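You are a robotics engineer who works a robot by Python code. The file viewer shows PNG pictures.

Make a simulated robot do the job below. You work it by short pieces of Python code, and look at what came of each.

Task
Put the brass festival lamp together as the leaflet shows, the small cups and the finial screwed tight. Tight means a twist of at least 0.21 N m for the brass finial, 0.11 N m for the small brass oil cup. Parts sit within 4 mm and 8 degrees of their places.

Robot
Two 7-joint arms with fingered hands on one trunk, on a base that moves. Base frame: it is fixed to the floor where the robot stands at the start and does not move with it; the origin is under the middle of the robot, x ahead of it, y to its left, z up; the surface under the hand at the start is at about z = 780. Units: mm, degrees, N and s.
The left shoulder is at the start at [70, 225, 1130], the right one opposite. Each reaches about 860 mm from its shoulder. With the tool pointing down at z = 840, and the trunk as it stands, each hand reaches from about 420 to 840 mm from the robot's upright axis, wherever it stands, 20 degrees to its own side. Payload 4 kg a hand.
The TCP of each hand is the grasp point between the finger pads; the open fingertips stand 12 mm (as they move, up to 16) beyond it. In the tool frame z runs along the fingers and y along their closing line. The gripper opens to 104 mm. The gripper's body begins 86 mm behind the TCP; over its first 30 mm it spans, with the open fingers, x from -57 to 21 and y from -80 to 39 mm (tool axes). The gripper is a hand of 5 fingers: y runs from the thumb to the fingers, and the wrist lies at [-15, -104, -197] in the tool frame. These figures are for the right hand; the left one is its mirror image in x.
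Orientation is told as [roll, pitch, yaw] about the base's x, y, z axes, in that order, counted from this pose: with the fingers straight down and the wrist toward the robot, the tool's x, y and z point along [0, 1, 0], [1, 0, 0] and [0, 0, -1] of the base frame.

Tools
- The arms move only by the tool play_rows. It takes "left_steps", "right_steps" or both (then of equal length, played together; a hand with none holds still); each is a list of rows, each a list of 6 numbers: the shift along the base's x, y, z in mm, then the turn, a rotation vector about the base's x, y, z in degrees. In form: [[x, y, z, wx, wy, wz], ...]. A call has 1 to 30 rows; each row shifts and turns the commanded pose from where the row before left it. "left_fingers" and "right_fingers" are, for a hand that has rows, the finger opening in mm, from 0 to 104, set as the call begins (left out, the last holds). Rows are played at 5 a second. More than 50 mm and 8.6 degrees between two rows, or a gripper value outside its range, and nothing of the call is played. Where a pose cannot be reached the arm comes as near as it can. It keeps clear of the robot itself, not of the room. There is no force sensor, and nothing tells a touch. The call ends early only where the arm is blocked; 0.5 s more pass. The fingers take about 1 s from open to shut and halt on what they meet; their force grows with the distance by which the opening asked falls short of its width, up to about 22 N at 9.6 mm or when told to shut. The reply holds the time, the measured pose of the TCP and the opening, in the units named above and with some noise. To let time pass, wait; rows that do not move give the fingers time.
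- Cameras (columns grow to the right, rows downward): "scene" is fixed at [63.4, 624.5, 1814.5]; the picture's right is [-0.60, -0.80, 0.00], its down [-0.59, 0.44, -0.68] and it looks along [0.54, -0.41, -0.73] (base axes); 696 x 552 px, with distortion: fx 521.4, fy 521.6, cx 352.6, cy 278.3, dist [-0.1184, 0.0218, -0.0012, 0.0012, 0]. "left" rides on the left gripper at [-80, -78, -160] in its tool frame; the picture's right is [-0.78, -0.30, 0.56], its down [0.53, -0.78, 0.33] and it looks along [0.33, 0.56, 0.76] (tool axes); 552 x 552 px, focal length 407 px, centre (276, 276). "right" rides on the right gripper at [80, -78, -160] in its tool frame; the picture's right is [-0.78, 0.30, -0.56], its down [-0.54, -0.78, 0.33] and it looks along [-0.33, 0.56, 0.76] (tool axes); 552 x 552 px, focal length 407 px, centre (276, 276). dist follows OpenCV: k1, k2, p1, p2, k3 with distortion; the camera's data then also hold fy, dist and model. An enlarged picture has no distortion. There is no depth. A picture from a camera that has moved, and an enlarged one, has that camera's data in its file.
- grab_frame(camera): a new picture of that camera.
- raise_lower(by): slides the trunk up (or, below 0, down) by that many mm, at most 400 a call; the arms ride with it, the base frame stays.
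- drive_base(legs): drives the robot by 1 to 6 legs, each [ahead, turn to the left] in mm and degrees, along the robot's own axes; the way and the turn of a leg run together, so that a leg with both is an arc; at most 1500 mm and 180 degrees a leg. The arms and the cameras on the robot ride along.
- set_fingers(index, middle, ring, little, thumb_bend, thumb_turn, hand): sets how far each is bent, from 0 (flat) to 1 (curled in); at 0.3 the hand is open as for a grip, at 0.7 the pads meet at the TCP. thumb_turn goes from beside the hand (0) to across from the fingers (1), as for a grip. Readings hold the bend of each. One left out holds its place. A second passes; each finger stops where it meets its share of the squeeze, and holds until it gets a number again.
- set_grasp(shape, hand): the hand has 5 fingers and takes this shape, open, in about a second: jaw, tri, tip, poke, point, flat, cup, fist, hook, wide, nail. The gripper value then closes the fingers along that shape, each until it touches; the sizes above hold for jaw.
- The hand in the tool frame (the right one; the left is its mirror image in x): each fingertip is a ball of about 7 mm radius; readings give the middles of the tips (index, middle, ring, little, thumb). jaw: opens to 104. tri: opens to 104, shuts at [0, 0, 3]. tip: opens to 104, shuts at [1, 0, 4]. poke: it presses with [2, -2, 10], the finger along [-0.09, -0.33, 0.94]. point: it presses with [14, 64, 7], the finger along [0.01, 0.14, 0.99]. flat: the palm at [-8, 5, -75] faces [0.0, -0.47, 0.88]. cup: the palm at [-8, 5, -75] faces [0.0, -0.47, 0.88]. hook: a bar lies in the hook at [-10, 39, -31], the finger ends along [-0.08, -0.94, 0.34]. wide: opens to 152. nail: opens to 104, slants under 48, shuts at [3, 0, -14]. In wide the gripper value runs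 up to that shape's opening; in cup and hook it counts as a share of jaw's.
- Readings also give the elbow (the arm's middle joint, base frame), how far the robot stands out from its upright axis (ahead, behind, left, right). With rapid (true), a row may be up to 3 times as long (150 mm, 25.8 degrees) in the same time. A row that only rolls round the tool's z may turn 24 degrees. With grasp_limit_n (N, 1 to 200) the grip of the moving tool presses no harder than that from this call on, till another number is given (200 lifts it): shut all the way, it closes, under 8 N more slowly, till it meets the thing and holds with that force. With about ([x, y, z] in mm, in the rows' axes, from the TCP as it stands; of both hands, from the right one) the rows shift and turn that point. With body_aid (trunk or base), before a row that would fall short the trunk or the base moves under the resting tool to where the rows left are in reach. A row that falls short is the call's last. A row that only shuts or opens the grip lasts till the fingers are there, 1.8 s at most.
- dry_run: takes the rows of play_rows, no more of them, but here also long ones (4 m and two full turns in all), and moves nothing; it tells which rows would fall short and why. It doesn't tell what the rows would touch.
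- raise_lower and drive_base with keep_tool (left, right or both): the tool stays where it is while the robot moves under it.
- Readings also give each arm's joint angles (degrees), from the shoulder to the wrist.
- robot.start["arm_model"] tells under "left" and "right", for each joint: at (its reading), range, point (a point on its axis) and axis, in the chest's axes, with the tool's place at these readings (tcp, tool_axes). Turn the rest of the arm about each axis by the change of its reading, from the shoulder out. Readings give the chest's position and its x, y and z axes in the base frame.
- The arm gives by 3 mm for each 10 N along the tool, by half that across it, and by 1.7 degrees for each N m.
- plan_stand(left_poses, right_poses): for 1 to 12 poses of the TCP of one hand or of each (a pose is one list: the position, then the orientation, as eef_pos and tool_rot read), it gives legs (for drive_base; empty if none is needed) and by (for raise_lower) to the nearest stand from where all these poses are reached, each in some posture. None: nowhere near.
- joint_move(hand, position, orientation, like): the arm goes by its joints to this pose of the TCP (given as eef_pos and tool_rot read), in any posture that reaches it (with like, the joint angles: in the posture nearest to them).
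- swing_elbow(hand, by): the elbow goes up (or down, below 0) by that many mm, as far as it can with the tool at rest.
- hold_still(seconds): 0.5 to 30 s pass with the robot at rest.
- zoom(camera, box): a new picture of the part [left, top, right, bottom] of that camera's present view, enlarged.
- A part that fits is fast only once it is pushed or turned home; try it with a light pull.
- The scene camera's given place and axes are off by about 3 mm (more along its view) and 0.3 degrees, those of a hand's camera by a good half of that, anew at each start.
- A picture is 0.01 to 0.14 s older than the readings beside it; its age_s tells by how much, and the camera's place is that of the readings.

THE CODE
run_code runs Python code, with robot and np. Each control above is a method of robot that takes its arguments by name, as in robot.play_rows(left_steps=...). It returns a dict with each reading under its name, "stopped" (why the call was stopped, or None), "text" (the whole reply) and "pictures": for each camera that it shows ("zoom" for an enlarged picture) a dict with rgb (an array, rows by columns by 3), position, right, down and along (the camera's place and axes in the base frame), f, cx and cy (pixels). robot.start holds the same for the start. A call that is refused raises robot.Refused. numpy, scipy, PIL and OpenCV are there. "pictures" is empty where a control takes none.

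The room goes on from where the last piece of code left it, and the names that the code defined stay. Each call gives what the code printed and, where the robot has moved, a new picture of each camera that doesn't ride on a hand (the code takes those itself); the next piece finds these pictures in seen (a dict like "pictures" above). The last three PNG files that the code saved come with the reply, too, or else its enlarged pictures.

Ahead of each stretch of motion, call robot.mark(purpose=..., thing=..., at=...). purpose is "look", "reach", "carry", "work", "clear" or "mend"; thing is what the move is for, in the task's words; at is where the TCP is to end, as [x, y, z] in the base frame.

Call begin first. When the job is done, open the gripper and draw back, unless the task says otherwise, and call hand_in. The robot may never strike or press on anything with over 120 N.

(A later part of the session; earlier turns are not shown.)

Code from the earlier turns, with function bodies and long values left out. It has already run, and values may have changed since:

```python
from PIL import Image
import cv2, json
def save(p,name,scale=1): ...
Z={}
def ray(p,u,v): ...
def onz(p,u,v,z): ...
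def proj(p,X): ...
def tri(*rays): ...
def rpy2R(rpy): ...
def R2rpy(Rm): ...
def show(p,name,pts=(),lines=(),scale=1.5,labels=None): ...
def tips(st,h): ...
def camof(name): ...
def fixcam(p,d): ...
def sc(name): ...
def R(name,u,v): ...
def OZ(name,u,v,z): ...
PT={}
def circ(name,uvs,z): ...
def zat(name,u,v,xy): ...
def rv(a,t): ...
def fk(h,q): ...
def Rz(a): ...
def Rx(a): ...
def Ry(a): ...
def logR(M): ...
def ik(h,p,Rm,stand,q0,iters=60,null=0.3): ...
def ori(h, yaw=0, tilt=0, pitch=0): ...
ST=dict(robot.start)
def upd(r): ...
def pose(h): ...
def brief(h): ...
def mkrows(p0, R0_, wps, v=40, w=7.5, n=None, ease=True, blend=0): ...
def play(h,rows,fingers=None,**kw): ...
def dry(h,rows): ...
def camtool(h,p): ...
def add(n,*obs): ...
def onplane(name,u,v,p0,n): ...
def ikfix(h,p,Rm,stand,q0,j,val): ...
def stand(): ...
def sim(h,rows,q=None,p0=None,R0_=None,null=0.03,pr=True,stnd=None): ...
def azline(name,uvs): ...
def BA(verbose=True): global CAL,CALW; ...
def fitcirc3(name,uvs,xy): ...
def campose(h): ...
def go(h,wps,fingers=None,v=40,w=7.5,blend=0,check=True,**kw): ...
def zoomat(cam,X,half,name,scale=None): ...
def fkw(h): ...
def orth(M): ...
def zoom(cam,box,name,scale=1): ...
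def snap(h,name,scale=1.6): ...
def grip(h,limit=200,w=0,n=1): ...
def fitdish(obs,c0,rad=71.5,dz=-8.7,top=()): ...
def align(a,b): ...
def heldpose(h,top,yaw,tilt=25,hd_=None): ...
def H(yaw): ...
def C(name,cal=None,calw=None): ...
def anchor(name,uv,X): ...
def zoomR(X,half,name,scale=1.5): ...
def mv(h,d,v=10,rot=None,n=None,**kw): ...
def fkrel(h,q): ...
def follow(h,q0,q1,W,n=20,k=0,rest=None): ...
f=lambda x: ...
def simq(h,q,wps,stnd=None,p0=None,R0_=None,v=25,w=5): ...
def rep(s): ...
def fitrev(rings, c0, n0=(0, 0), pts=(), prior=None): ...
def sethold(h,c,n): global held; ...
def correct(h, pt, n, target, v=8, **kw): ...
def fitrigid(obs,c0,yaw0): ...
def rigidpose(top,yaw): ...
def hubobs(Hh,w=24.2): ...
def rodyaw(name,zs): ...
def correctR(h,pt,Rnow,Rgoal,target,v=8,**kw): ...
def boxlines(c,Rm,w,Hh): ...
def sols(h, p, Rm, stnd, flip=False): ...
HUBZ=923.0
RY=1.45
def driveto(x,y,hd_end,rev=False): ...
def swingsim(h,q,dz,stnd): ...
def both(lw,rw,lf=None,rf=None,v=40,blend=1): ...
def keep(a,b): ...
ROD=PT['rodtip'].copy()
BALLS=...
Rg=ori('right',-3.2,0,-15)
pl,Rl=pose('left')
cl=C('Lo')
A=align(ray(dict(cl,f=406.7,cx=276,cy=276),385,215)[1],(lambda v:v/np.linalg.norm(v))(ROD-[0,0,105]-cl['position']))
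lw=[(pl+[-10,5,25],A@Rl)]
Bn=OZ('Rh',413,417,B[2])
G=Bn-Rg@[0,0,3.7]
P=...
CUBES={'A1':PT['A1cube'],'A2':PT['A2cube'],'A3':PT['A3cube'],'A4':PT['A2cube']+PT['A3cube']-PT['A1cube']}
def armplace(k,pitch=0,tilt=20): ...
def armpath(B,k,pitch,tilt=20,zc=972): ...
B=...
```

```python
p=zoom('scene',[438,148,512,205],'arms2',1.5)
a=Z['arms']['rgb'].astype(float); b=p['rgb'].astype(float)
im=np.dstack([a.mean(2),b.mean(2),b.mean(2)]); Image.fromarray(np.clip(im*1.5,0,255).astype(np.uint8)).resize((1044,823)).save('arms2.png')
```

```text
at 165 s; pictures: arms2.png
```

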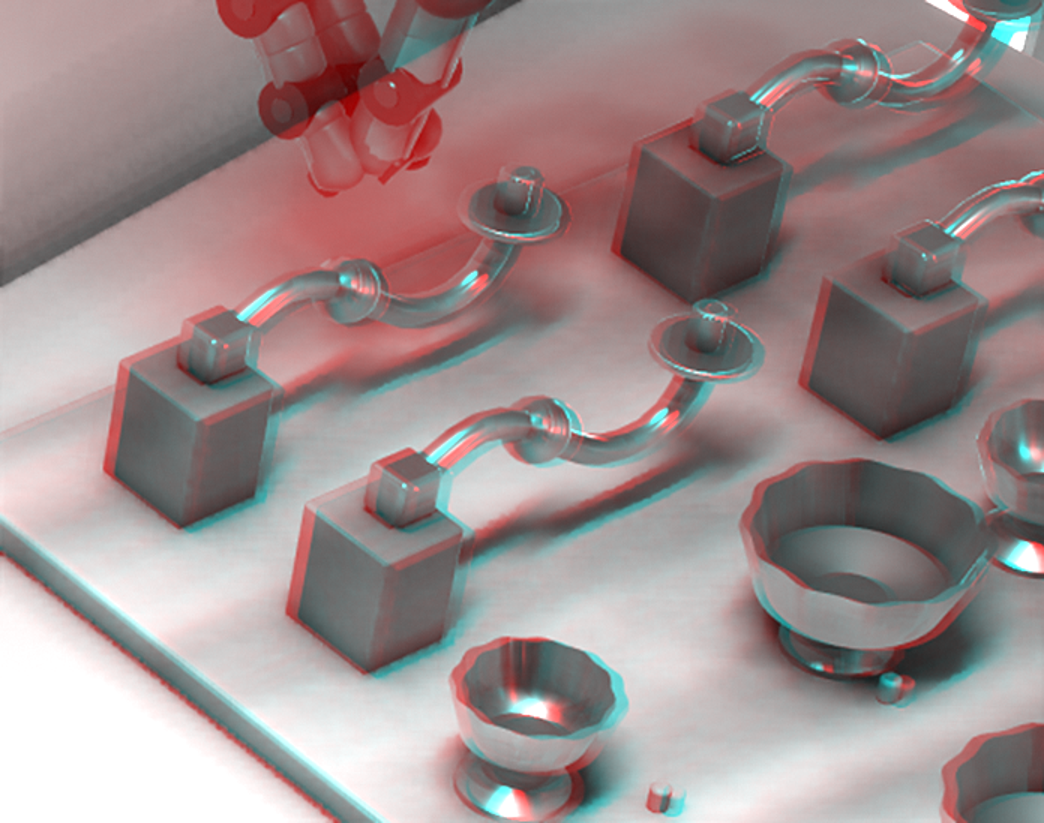

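```python
CB=PT['A1cube']+[2.4,1.2,0]; Rg=ori('right',-3.2,20,0); dA=Rz(-93.2)@[1,0,0]
robot.mark(purpose='mend',thing='brass arm 1',at=list(CB))
r=upd(robot.set_grasp(shape='tip',hand='right')); print(ST['right_fingertips'],ST['right_bend'])
def cubeG(CB,Rg,dA): return CB+[0,0,-4.0]+1.0*dA-Rg@[1,0,4]
G=cubeG(CB,Rg,dA)
go('right',[(G+[0,0,24],Rg)],fingers=28,v=20); print(ST['right_fingertips'],ST['right_bend'])
p=zoomat('right',CB,50,'Rh',1.6); show(C('Rh'),'Rh',list(tips(ST,'right')[[0,4]])+[CB],scale=1.6)
p=zoomat('scene',CB+[0,-25,15],70,'s1',1.4); show(C('s1'),'s1',list(tips(ST,'right'))+[CB],scale=1.4)
```

```text
[[2.0, 52.4, 4.3], [-8.4, -3.4, -46.5], [-25.2, -7.6, -54.3], [-37.0, -7.9, -61.6], [-0.2, -55.1, 2.5]] [0.33, 0.93, 0.95, 0.96, 0.33, 0.99]
right t 167.8 [970.3, -453.5, 855.4] [20.0, -0.1, -3.2] w 32.1 q [64.0, 62.5, -91.3, 57.9, 79.1, -22.4, 50.0] el [608.4, -645.3, 1176.5]
[[-0.4, 22.5, 4.0], [-8.9, -4.1, -47.8], [-25.2, -7.6, -54.3], [-37.0, -7.9, -61.6], [0.3, -23.6, 2.5]] [0.58, 0.93, 0.95, 0.96, 0.57, 1.0]
at 168 s; pictures: scene, Rh.png, s1.png
```

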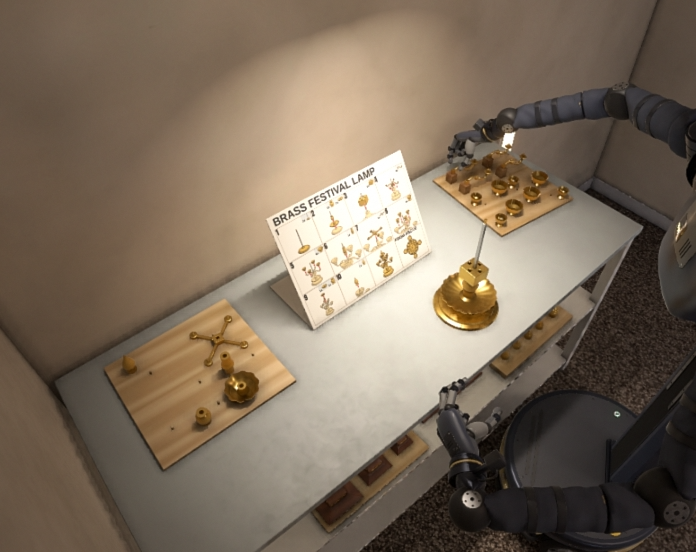

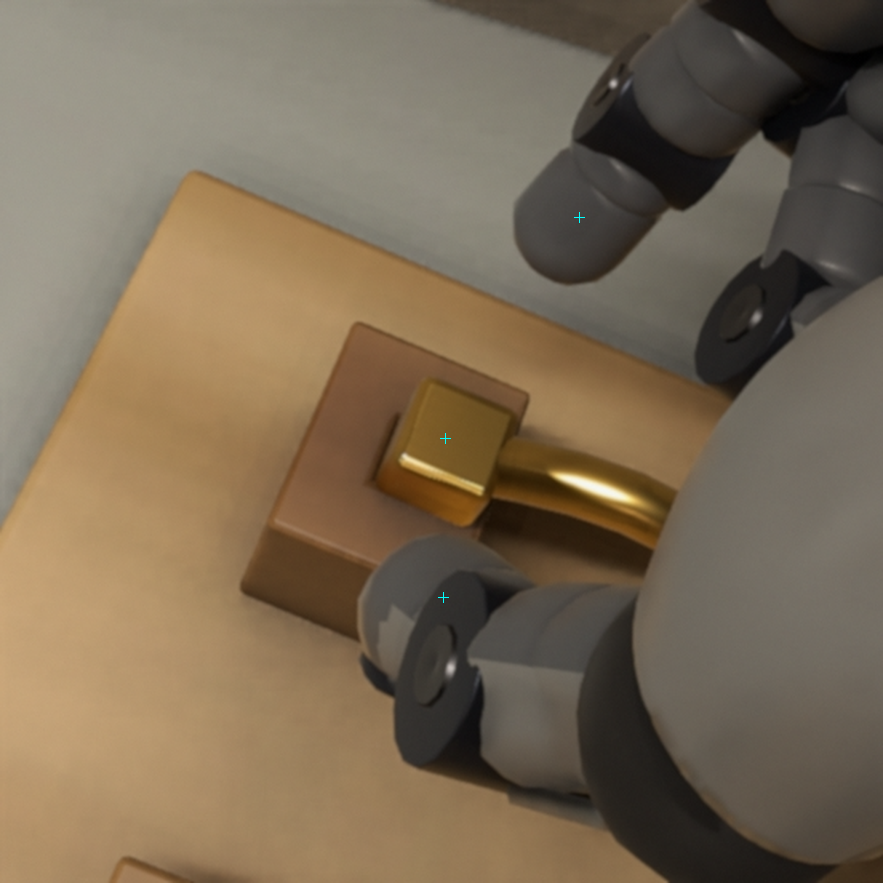

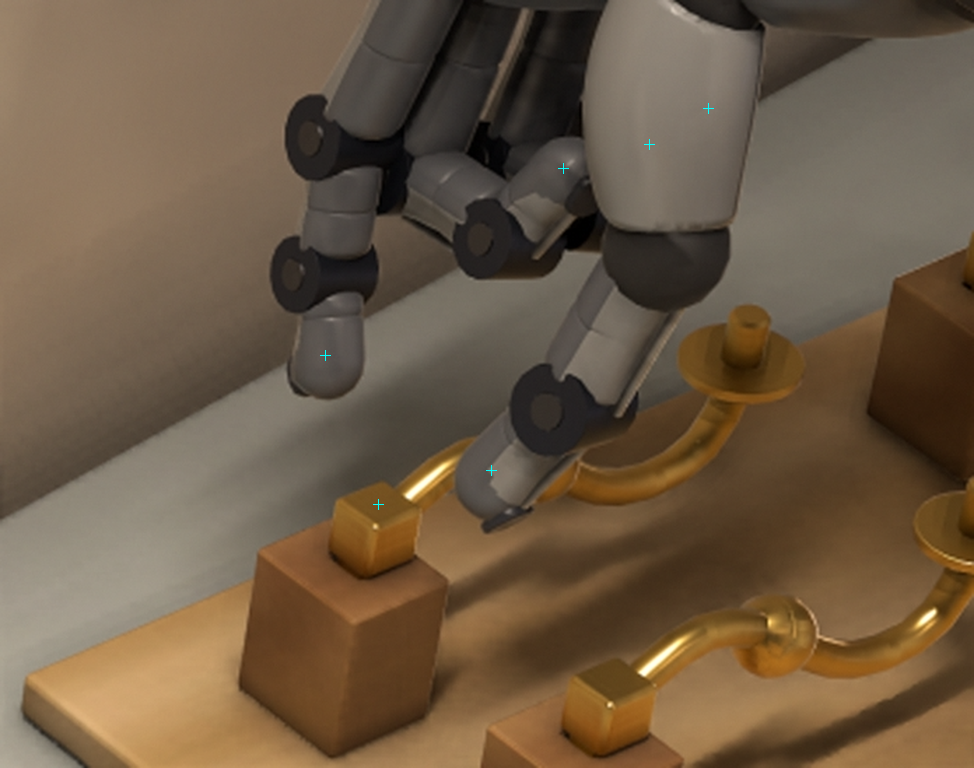

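```python
CB=OZ('Rh',456,436,PT['A1cube'][2]); print(CB-PT['A1cube'])
def cubeG(CB,Rg,dA): return CB+[0,0,-3.8]+0.5*dA-Rg@[0,-0.5,3.5]
G=cubeG(CB,Rg,dA)
def settle(h,G,Rg,tol=0.9,v=6):
    go(h,[(G,Rg)],v=v); P,_=pose(h); e=G-P
    if np.linalg.norm(e)>tol*1.6: mv(h,e*0.7,v=3); P,_=pose(h)
    print('off',G-P); return np.linalg.norm(G-P)
robot.mark(purpose='reach',thing='brass arm 1',at=list(G))
if settle('right',G,Rg,v=8)<2:
    grip('right',200,n=2)
    p=zoomat('scene',CB+[0,-25,0],70,'s0',1.0)
    robot.mark(purpose='carry',thing='brass arm 1',at=list(armplace(0)[0]))
    mv('right',[0,0,8],v=3); print(ST['right_fingertips'])
    p=zoomat('right',CB,50,'Rh',1.4)
    p=zoomat('scene',CB+[0,-25,0],70,'s1',1.4)
    a=Z['s0']['rgb'].astype(float); b=p['rgb'].astype(float)
    Image.fromarray(np.clip(np.dstack([a.mean(2),b.mean(2),b.mean(2)])*1.5,0,255).astype(np.uint8)).resize((974,768)).save('s0.png')
```

```text
[3.14 0.1  0.  ]
right t 168.9 [969.8, -449.6, 834.5] [20.0, 0.0, -3.2] w 26.9 q [61.6, 59.8, -90.8, 54.1, 81.2, -20.3, 47.8] el [612.0, -634.4, 1162.2]
right t 169.4 [970.6, -451.1, 833.6] [20.1, 0.0, -3.2] w 26.9 q [61.4, 59.7, -90.6, 53.8, 81.8, -20.2, 47.1] el [609.1, -633.2, 1160.8]
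off [ 0.37 -0.16 -0.5 ]
right t 171.3 [971.3, -451.2, 833.9] [20.0, -0.1, -3.2] w 6.2 q [61.4, 59.6, -90.6, 53.5, 81.9, -20.1, 46.9] el [611.0, -635.9, 1163.1]
[[1.2, 11.9, 4.6], [-9.4, -2.3, -53.7], [-24.7, -7.3, -62.1], [-35.7, -6.9, -67.1], [0.6, -12.9, 2.1]] [0.65, 0.97, 1.0, 1.0, 0.67, 1.0]
right t 172.6 [970.9, -450.4, 838.6] [20.1, 0.1, -3.2] w 6.1 q [62.0, 60.4, -90.6, 54.9, 80.5, -20.9, 48.3] el [610.7, -638.0, 1166.9]
[[1.2, 11.9, 4.6], [-8.8, -1.5, -59.0], [-25.5, -5.5, -65.8], [-37.0, -5.2, -70.7], [-0.5, -13.5, 2.4]]
at 173 s; pictures: scene, Rh.png, s1.png, s0.png
```

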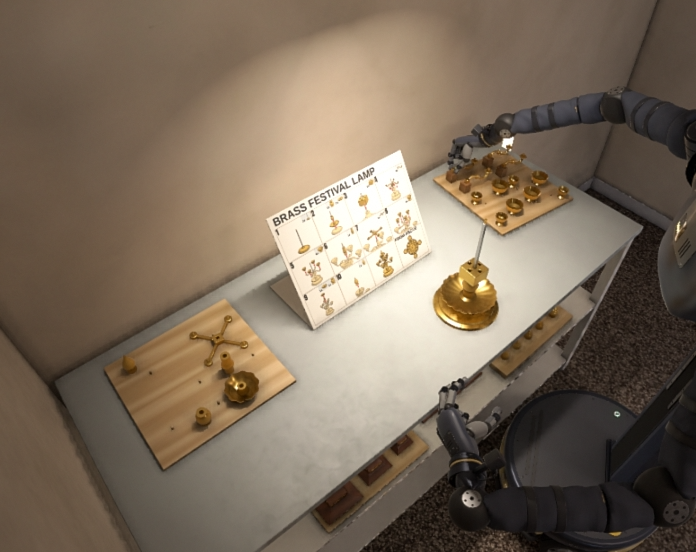

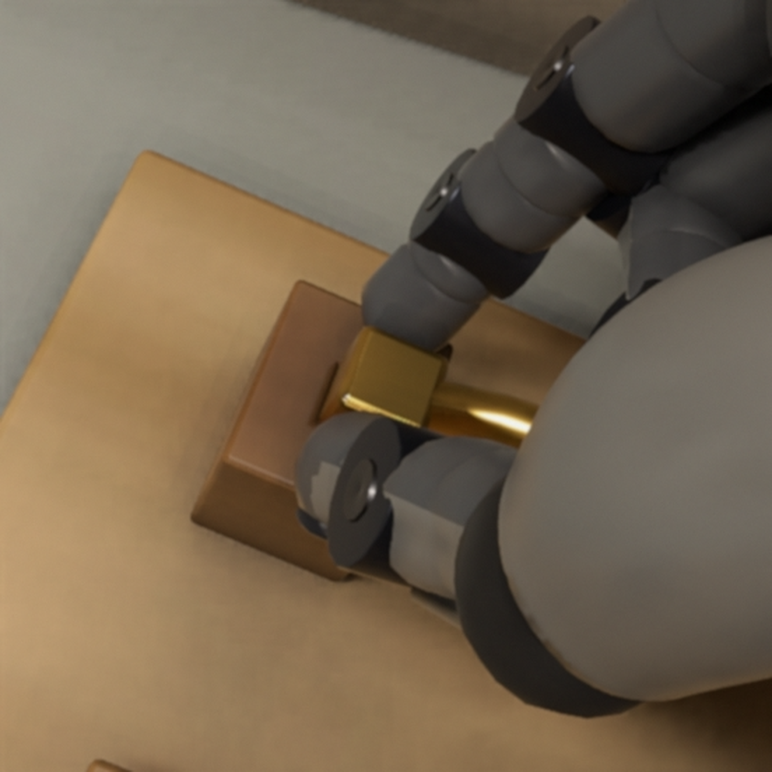

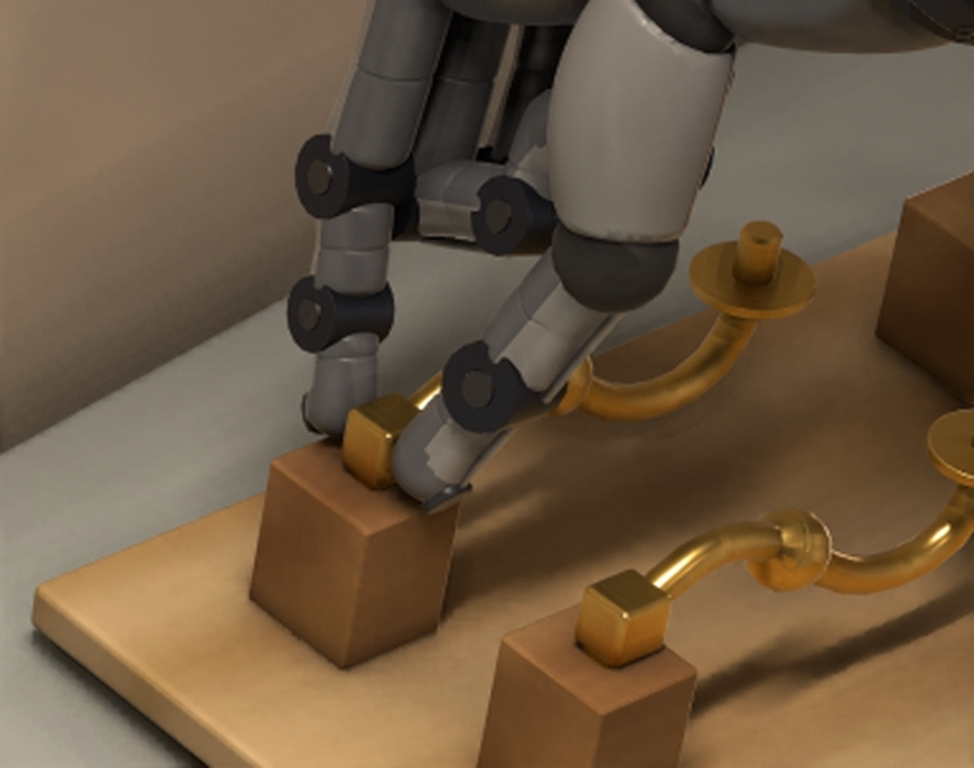

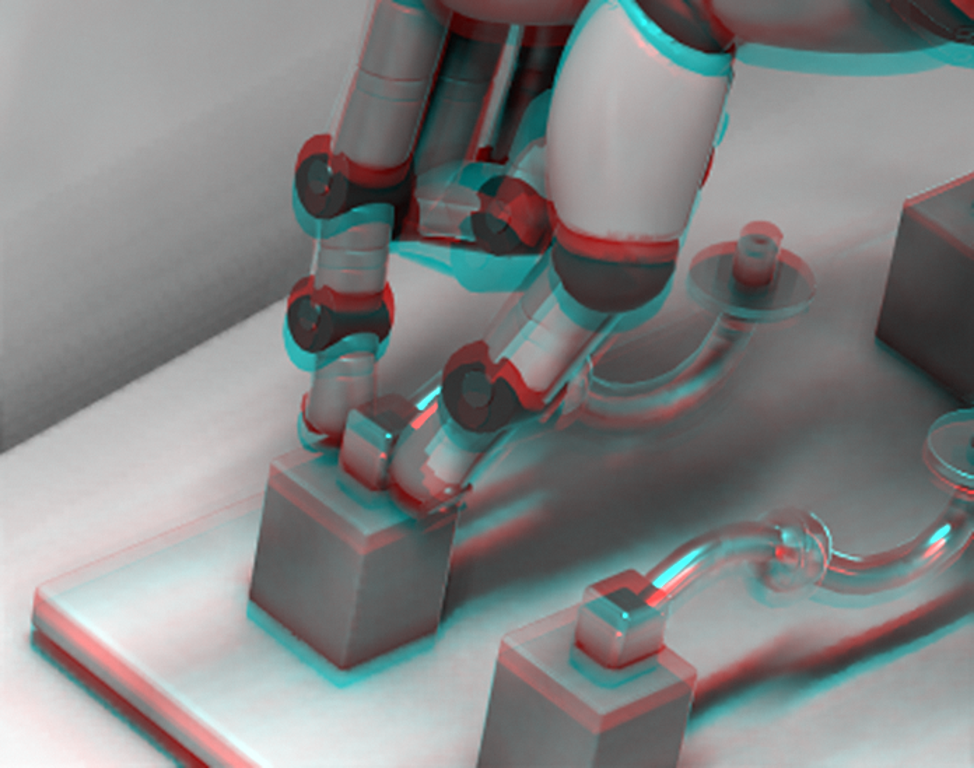

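```python
dz=4.0
cu=OZ('Rh',395,376,PT['A1cube'][2]+dz); pg=OZ('s1',760,234,PT['A1peg'][2]+dz*0.7); print(cu,pg,np.degrees(np.arctan2(*(pg-cu)[[1,0]]))+90)
print('cube by 2 cams',tri(R('Rh',395,376),R('s1',385,414)))
e=[OZ('Rh',*uv,PT['A1cube'][2]+dz) for uv in [(368,326),(448,361),(422,425),(341,400)]]; print(np.degrees(np.arctan2(*(e[1]-e[0])[[1,0]]))+90,np.degrees(np.arctan2(*(e[2]-e[3])[[1,0]]))+90)
b=[OZ('Rh',*uv,822+dz) for uv in [(299,282),(225,459)]]; print('block yaw',np.degrees(np.arctan2(*(b[0]-b[1])[[1,0]])))
p=zoomat('scene',[850,-560,800],190,'s2',1.4)
p=zoomat('right',CB+[0,3,-4],18,'Rh2',1.4)
```

```text
[ 970.48 -448.72  837.61] [ 964.6  -539.05  843.12] -3.721627384698678
cube by 2 cams (array([ 970.95, -448.6 ,  837.39]), [0.38, 0.38])
-4.3564465156717915 2.313338341961739
block yaw -3.3260955369469536
at 173 s; pictures: s2.png, Rh2.png
```

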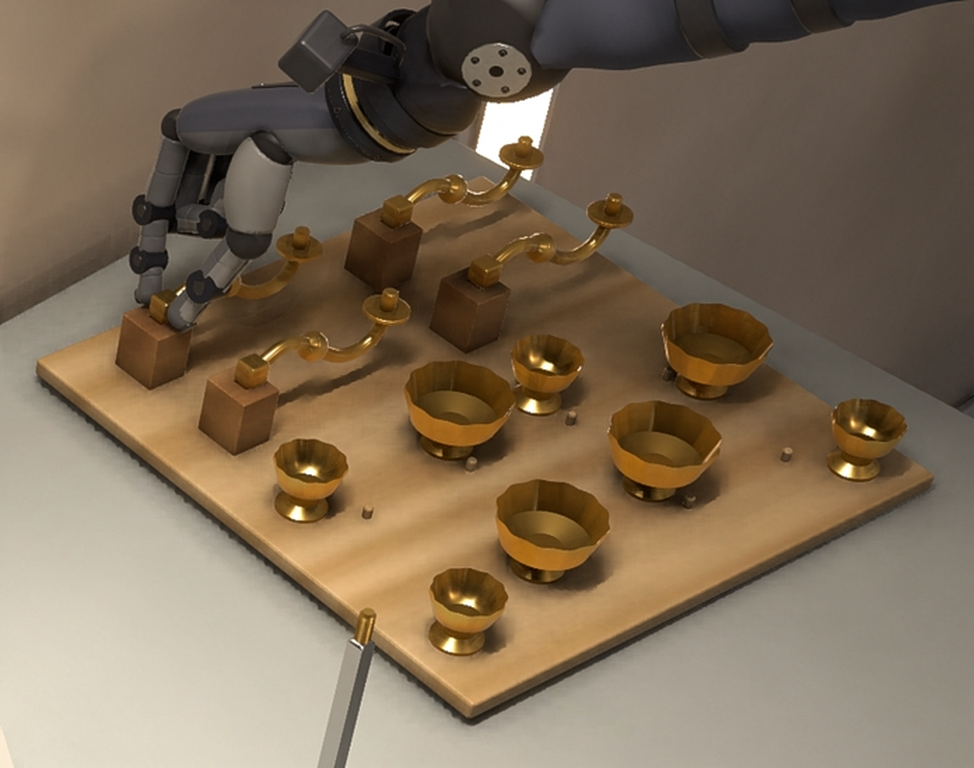

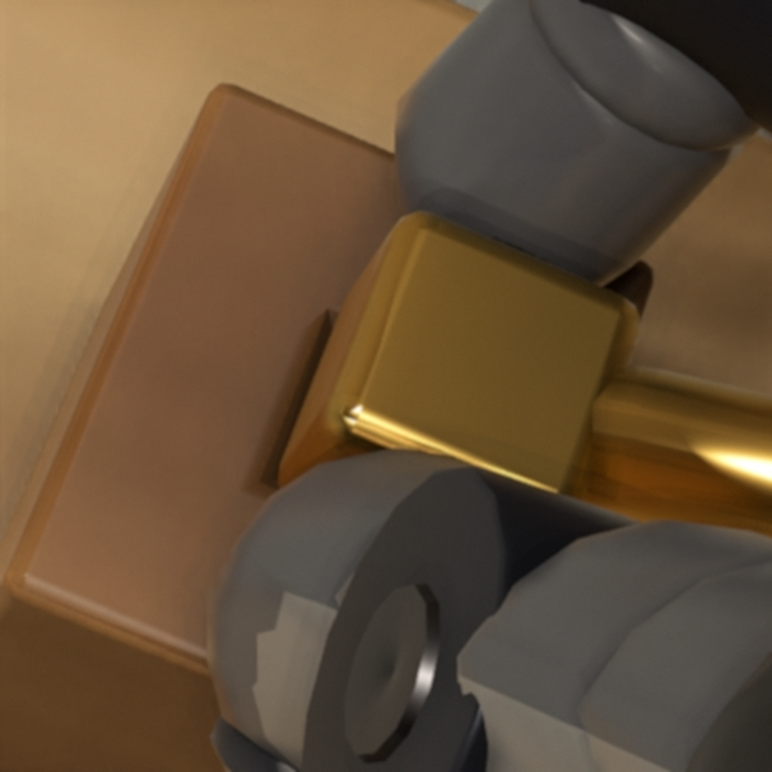

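```python
robot.mark(purpose='work',thing='brass arm 1, eased out of its block',at=list(pose('right')[0]))
xa=Rz(-3.2)@[1,0,0]; ab=list(pose('right')[1]@[0,0,3.5])
keep('s1','s1a')
mv('right',[0,0,0],rot=-4*xa,n=3,about=ab); print(ST['right_fingertips'])
def diff(a,b,name):
    a=Z[a]['rgb'].astype(float); b=Z[b]['rgb'].astype(float)
    Image.fromarray(np.clip(np.dstack([a.mean(2),b.mean(2),b.mean(2)])*1.5,0,255).astype(np.uint8)).resize((974,768)).save(name+'.png')
p=zoomat('scene',CB+[0,-25,0],70,'s1',1.4); diff('s1a','s1','d')
```

```text
right t 173.5 [971.0, -450.2, 839.7] [16.4, 0.0, -3.4] w 6.1 q [63.8, 59.8, -92.0, 55.6, 73.4, -24.3, 53.9] el [614.5, -633.6, 1168.4]
[[1.2, 11.9, 4.6], [-8.8, -1.5, -59.0], [-25.5, -5.5, -65.8], [-37.0, -5.2, -70.7], [-0.5, -13.5, 2.4]]
at 173 s; pictures: scene, s1.png, d.png
```

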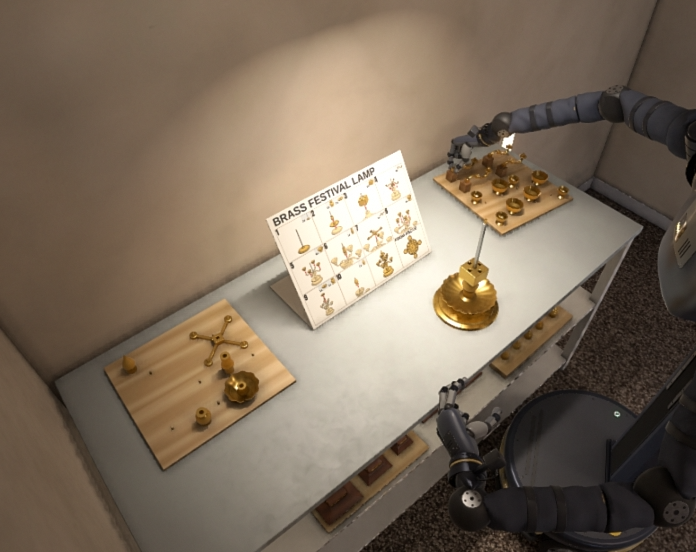

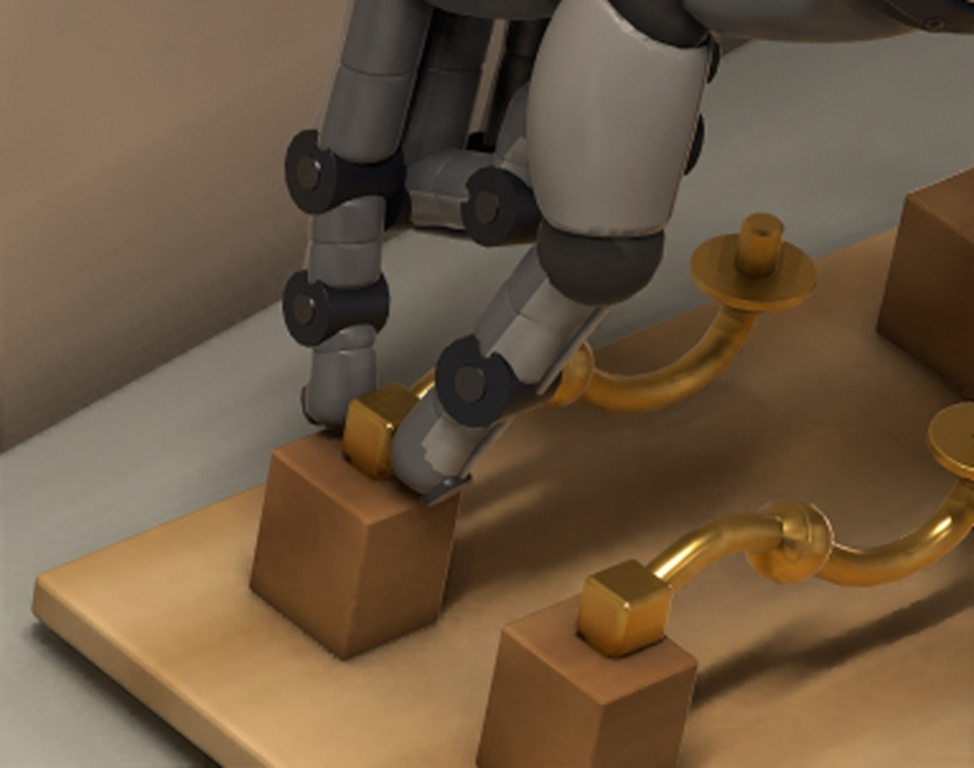

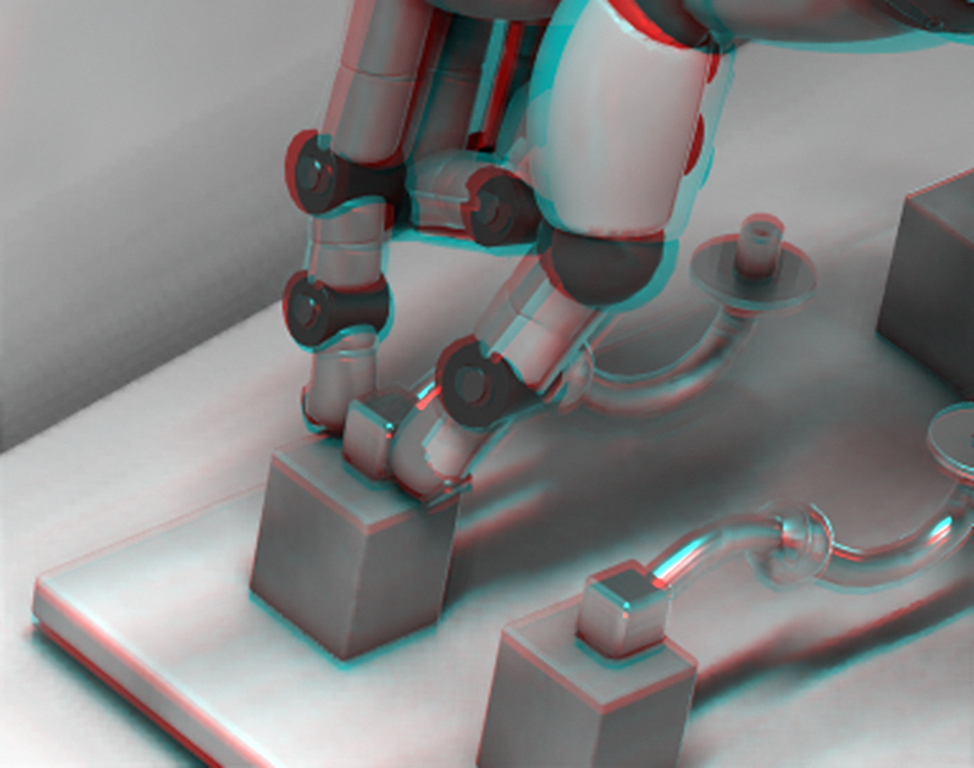

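```python
def boardup():
    p=zoomat('scene',CB+[0,-25,0],70,'s1',1.4)
    g=lambda n:cv2.cvtColor(Z[n]['rgb'],cv2.COLOR_RGB2GRAY).astype(np.float32)
    t=g('s1a')[400:460,10:110]; m=cv2.matchTemplate(g('s1')[370:490,0:130],t,cv2.TM_CCOEFF_NORMED); iy,ix=np.unravel_index(m.argmax(),m.shape); return iy-30,ix-10
print(boardup())
for yw in (5,-10):
    mv('right',[0,0,0],rot=[0,0,yw],n=4,about=ab,grasp_limit_n=12); b_=boardup(); print(b_,ST['right_fingertips'][0],ST['right_fingertips'][4])
    if b_[0]>6: break
diff('s1a','s1','d')
```

```text
(np.int64(-7), np.int64(1))
right t 174.5 [972.2, -448.8, 843.0] [16.3, -0.3, 1.7] w 8.4 q [62.8, 59.4, -89.9, 53.2, 84.2, -23.2, 38.1] el [614.7, -630.1, 1165.9]
(np.int64(15), np.int64(-6)) [0.7, 9.4, 3.3] [0.0, -12.4, 3.4]
at 174 s; pictures: scene, s1.png, d.png
```

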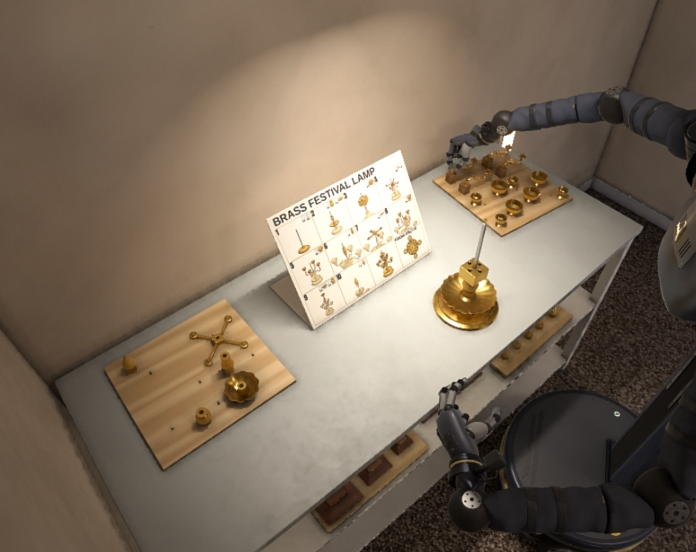

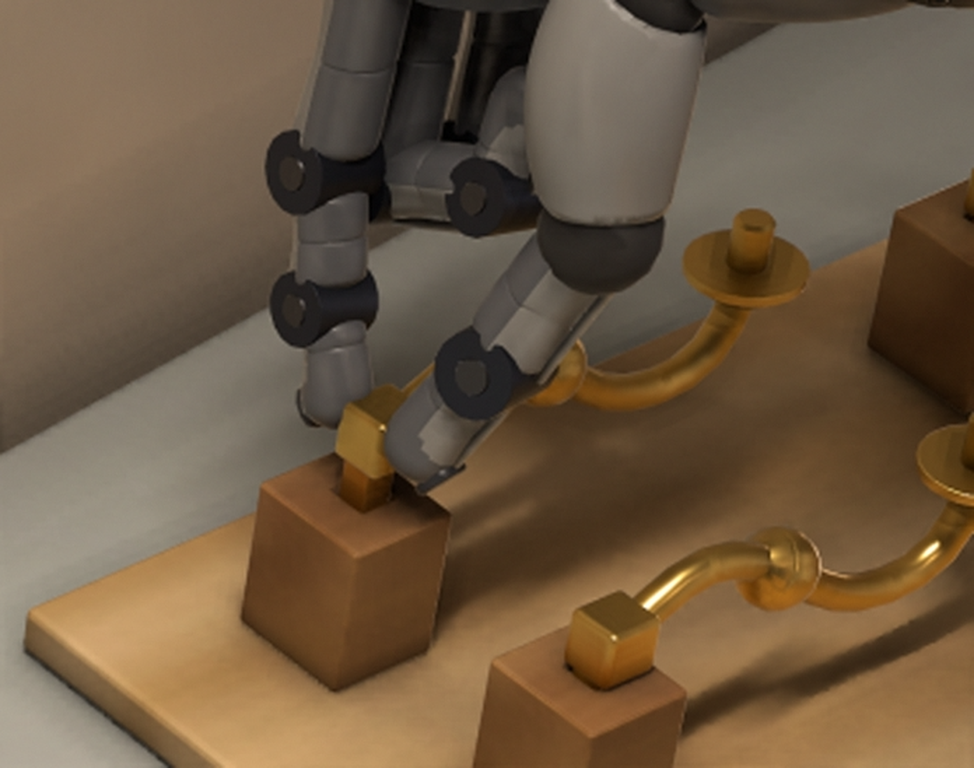

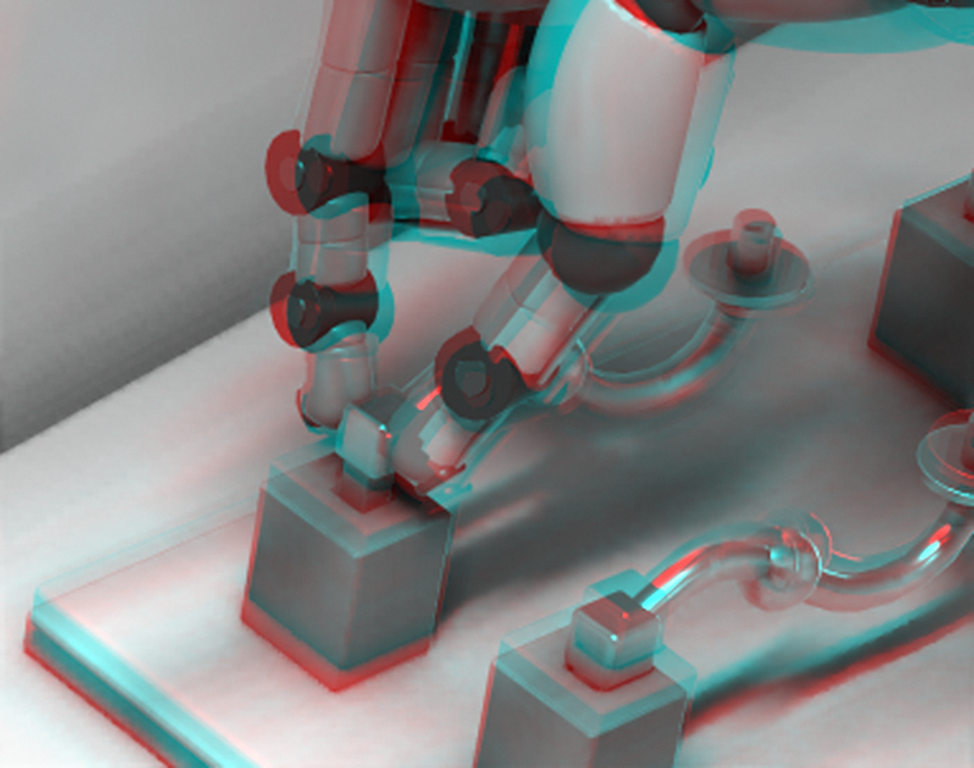

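```python
robot.mark(purpose='carry',thing='brass arm 1',at=list(armplace(0)[0]))
mv('right',[0,0,8],v=3,rot=[0,0,-1.5]); print(boardup(),ST['right_fingertips'][0],ST['right_fingertips'][4])
```

```text
right t 175.5 [972.9, -450.5, 847.4] [16.1, 0.0, 0.5] w 8.5 q [63.9, 60.3, -90.5, 55.2, 80.6, -24.3, 42.9] el [612.7, -635.6, 1169.8]
(np.int64(13), np.int64(-2)) [0.5, 9.9, 3.6] [0.0, -12.4, 3.4]
at 176 s; pictures: scene, s1.png
```

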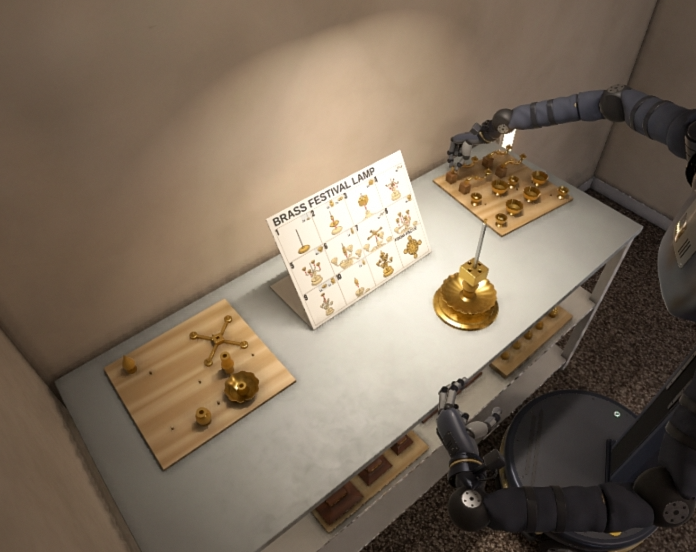

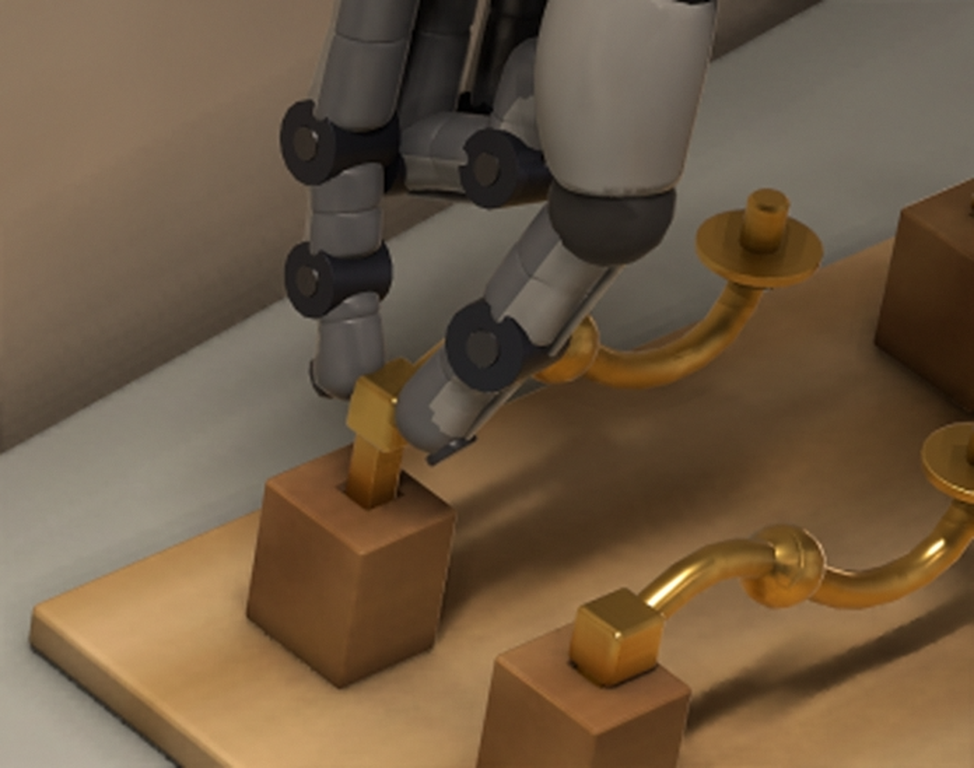

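```python
print(CB, CUBES)
print(boardup())
zoomat('scene',CB+[-30,-70,0],130,'s2',1.4)
snap('right','Ra',1.6)
```

```text
[ 970.56 -449.53  833.61] {'A1': array([ 967.42, -449.64,  833.61]), 'A2': array([ 902.67, -445.71,  833.67]), 'A3': array([ 956.81, -608.43,  833.66]), 'A4': array([ 892.05, -604.51,  833.72])}
(np.int64(13), np.int64(-2))
at 176 s; pictures: s1.png, s2.png, Ra.png
```

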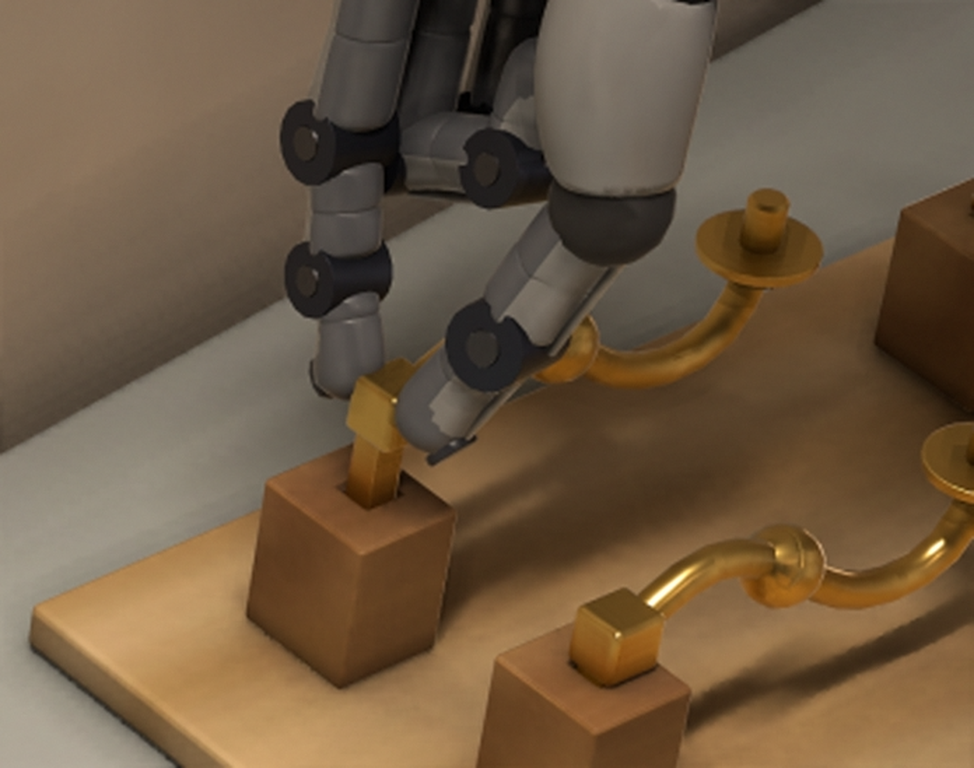

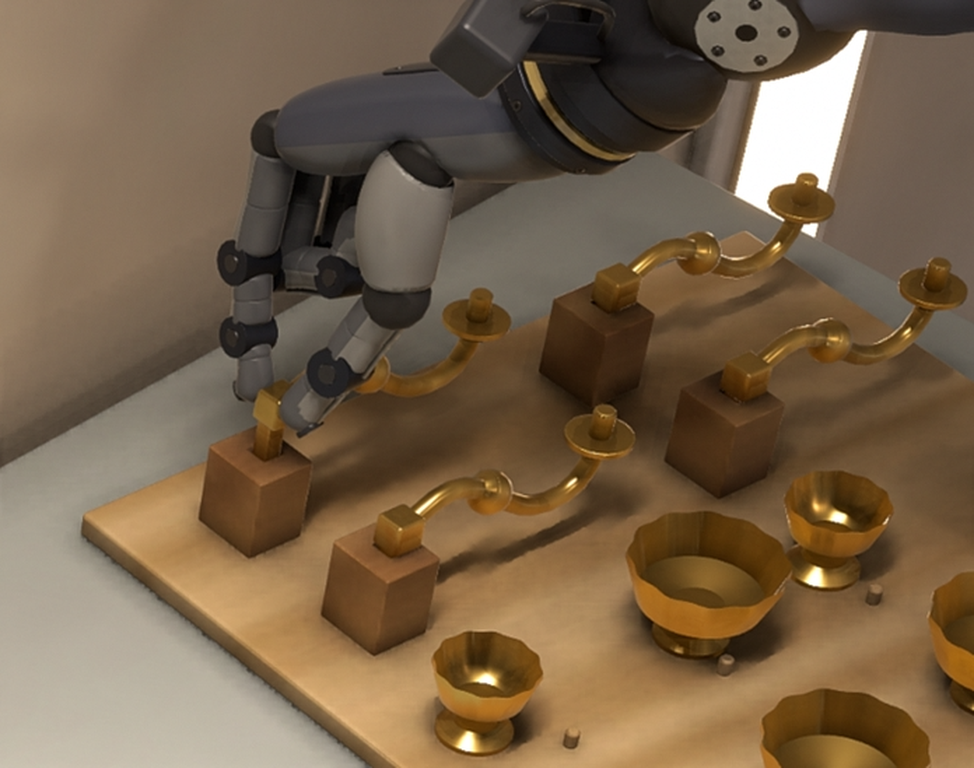

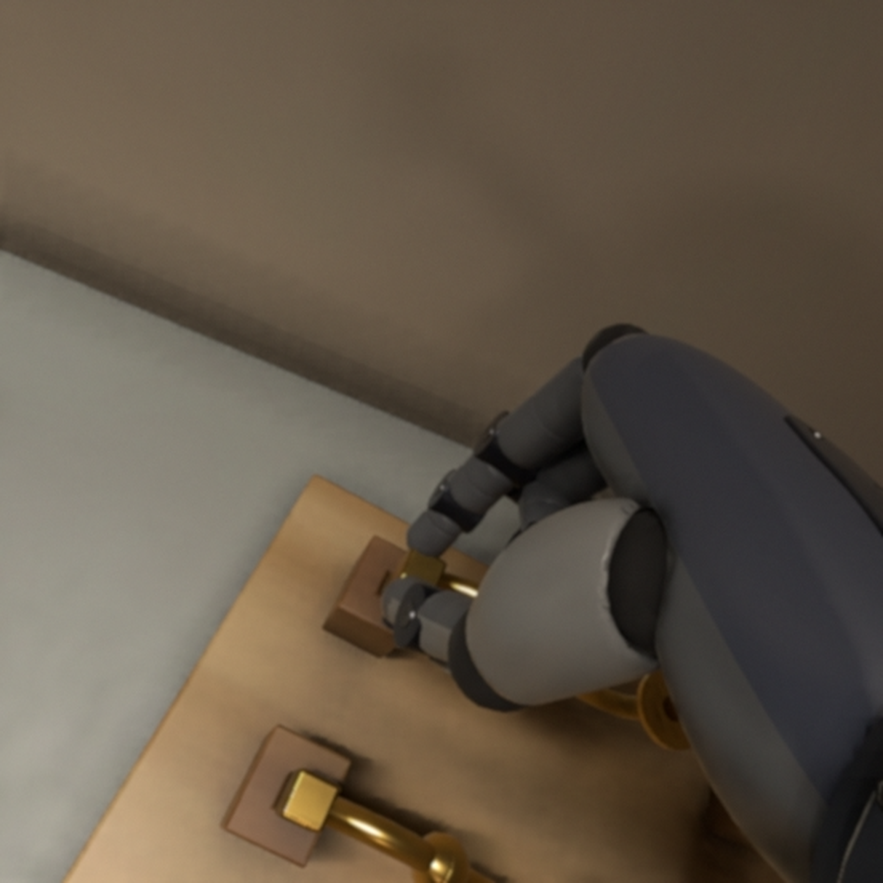

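```python
P,_=pose('right')
robot.mark(purpose='carry',thing='arm',at=list(P+[0,0,7]))
mv('right',[0,0,7],v=3.5)
print(boardup())
```

```text
right t 176.5 [970.9, -453.7, 858.2] [16.2, -0.2, 0.5] w 8.5 q [64.6, 61.4, -90.3, 56.6, 79.9, -25.2, 43.5] el [610.7, -640.4, 1175.5]
(np.int64(9), np.int64(0))
at 177 s; pictures: scene, s1.png
```

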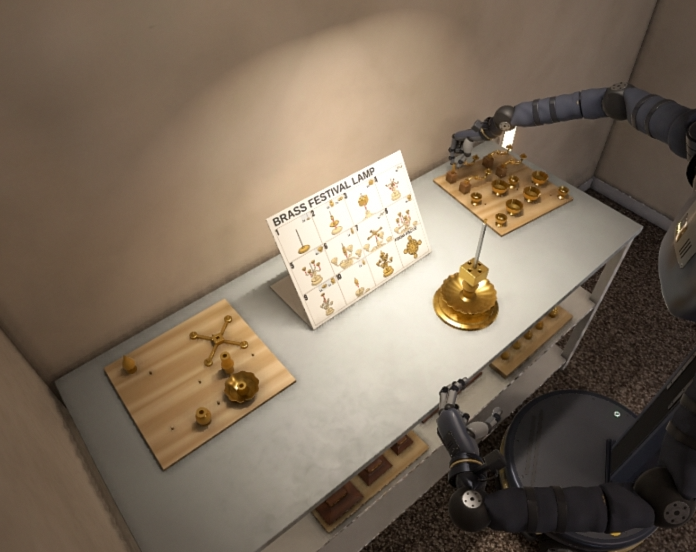

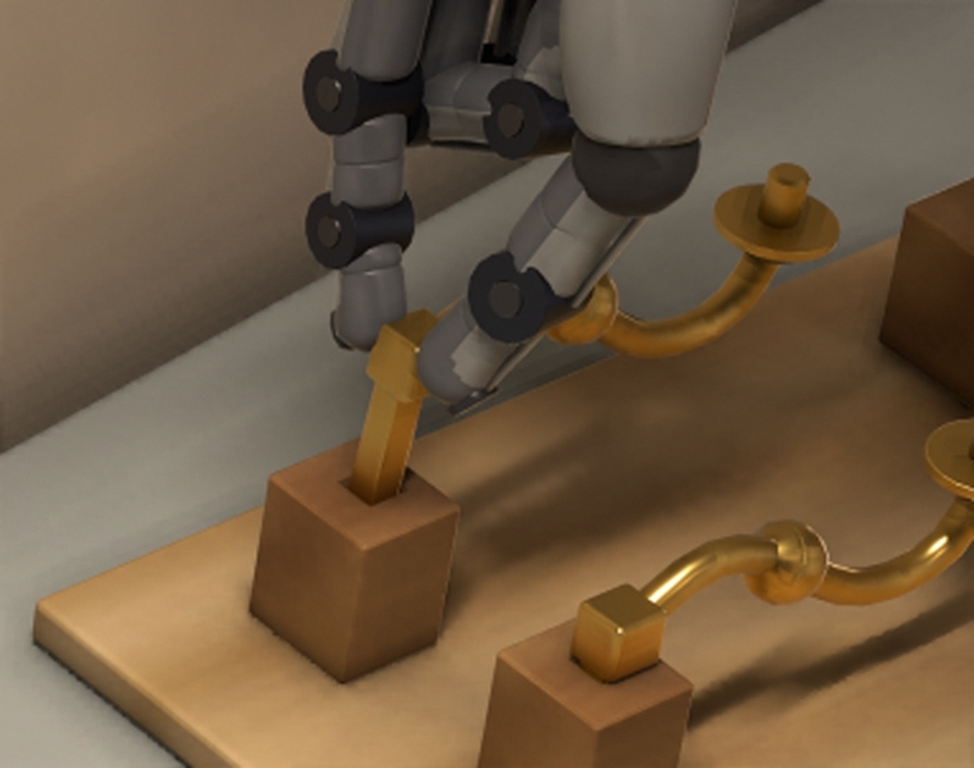

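```python
zoomat('left',CB+[0,-35,15],75,'La',1.7)
zoomat('right',CB+[0,-10,15],45,'Rb',1.6)
zoomat('scene',CB+[0,-35,15],65,'s2',1.4)
print(ST['right_fingertips'],ST['right_bend'])
```

```text
[[0.5, 9.9, 3.6], [-8.8, -1.5, -59.0], [-24.5, -3.8, -64.8], [-37.0, -5.2, -70.7], [0.1, -10.6, 2.0]] [0.67, 1.0, 1.0, 1.0, 0.66, 1.0]
at 177 s; pictures: La.png, Rb.png, s2.png
```

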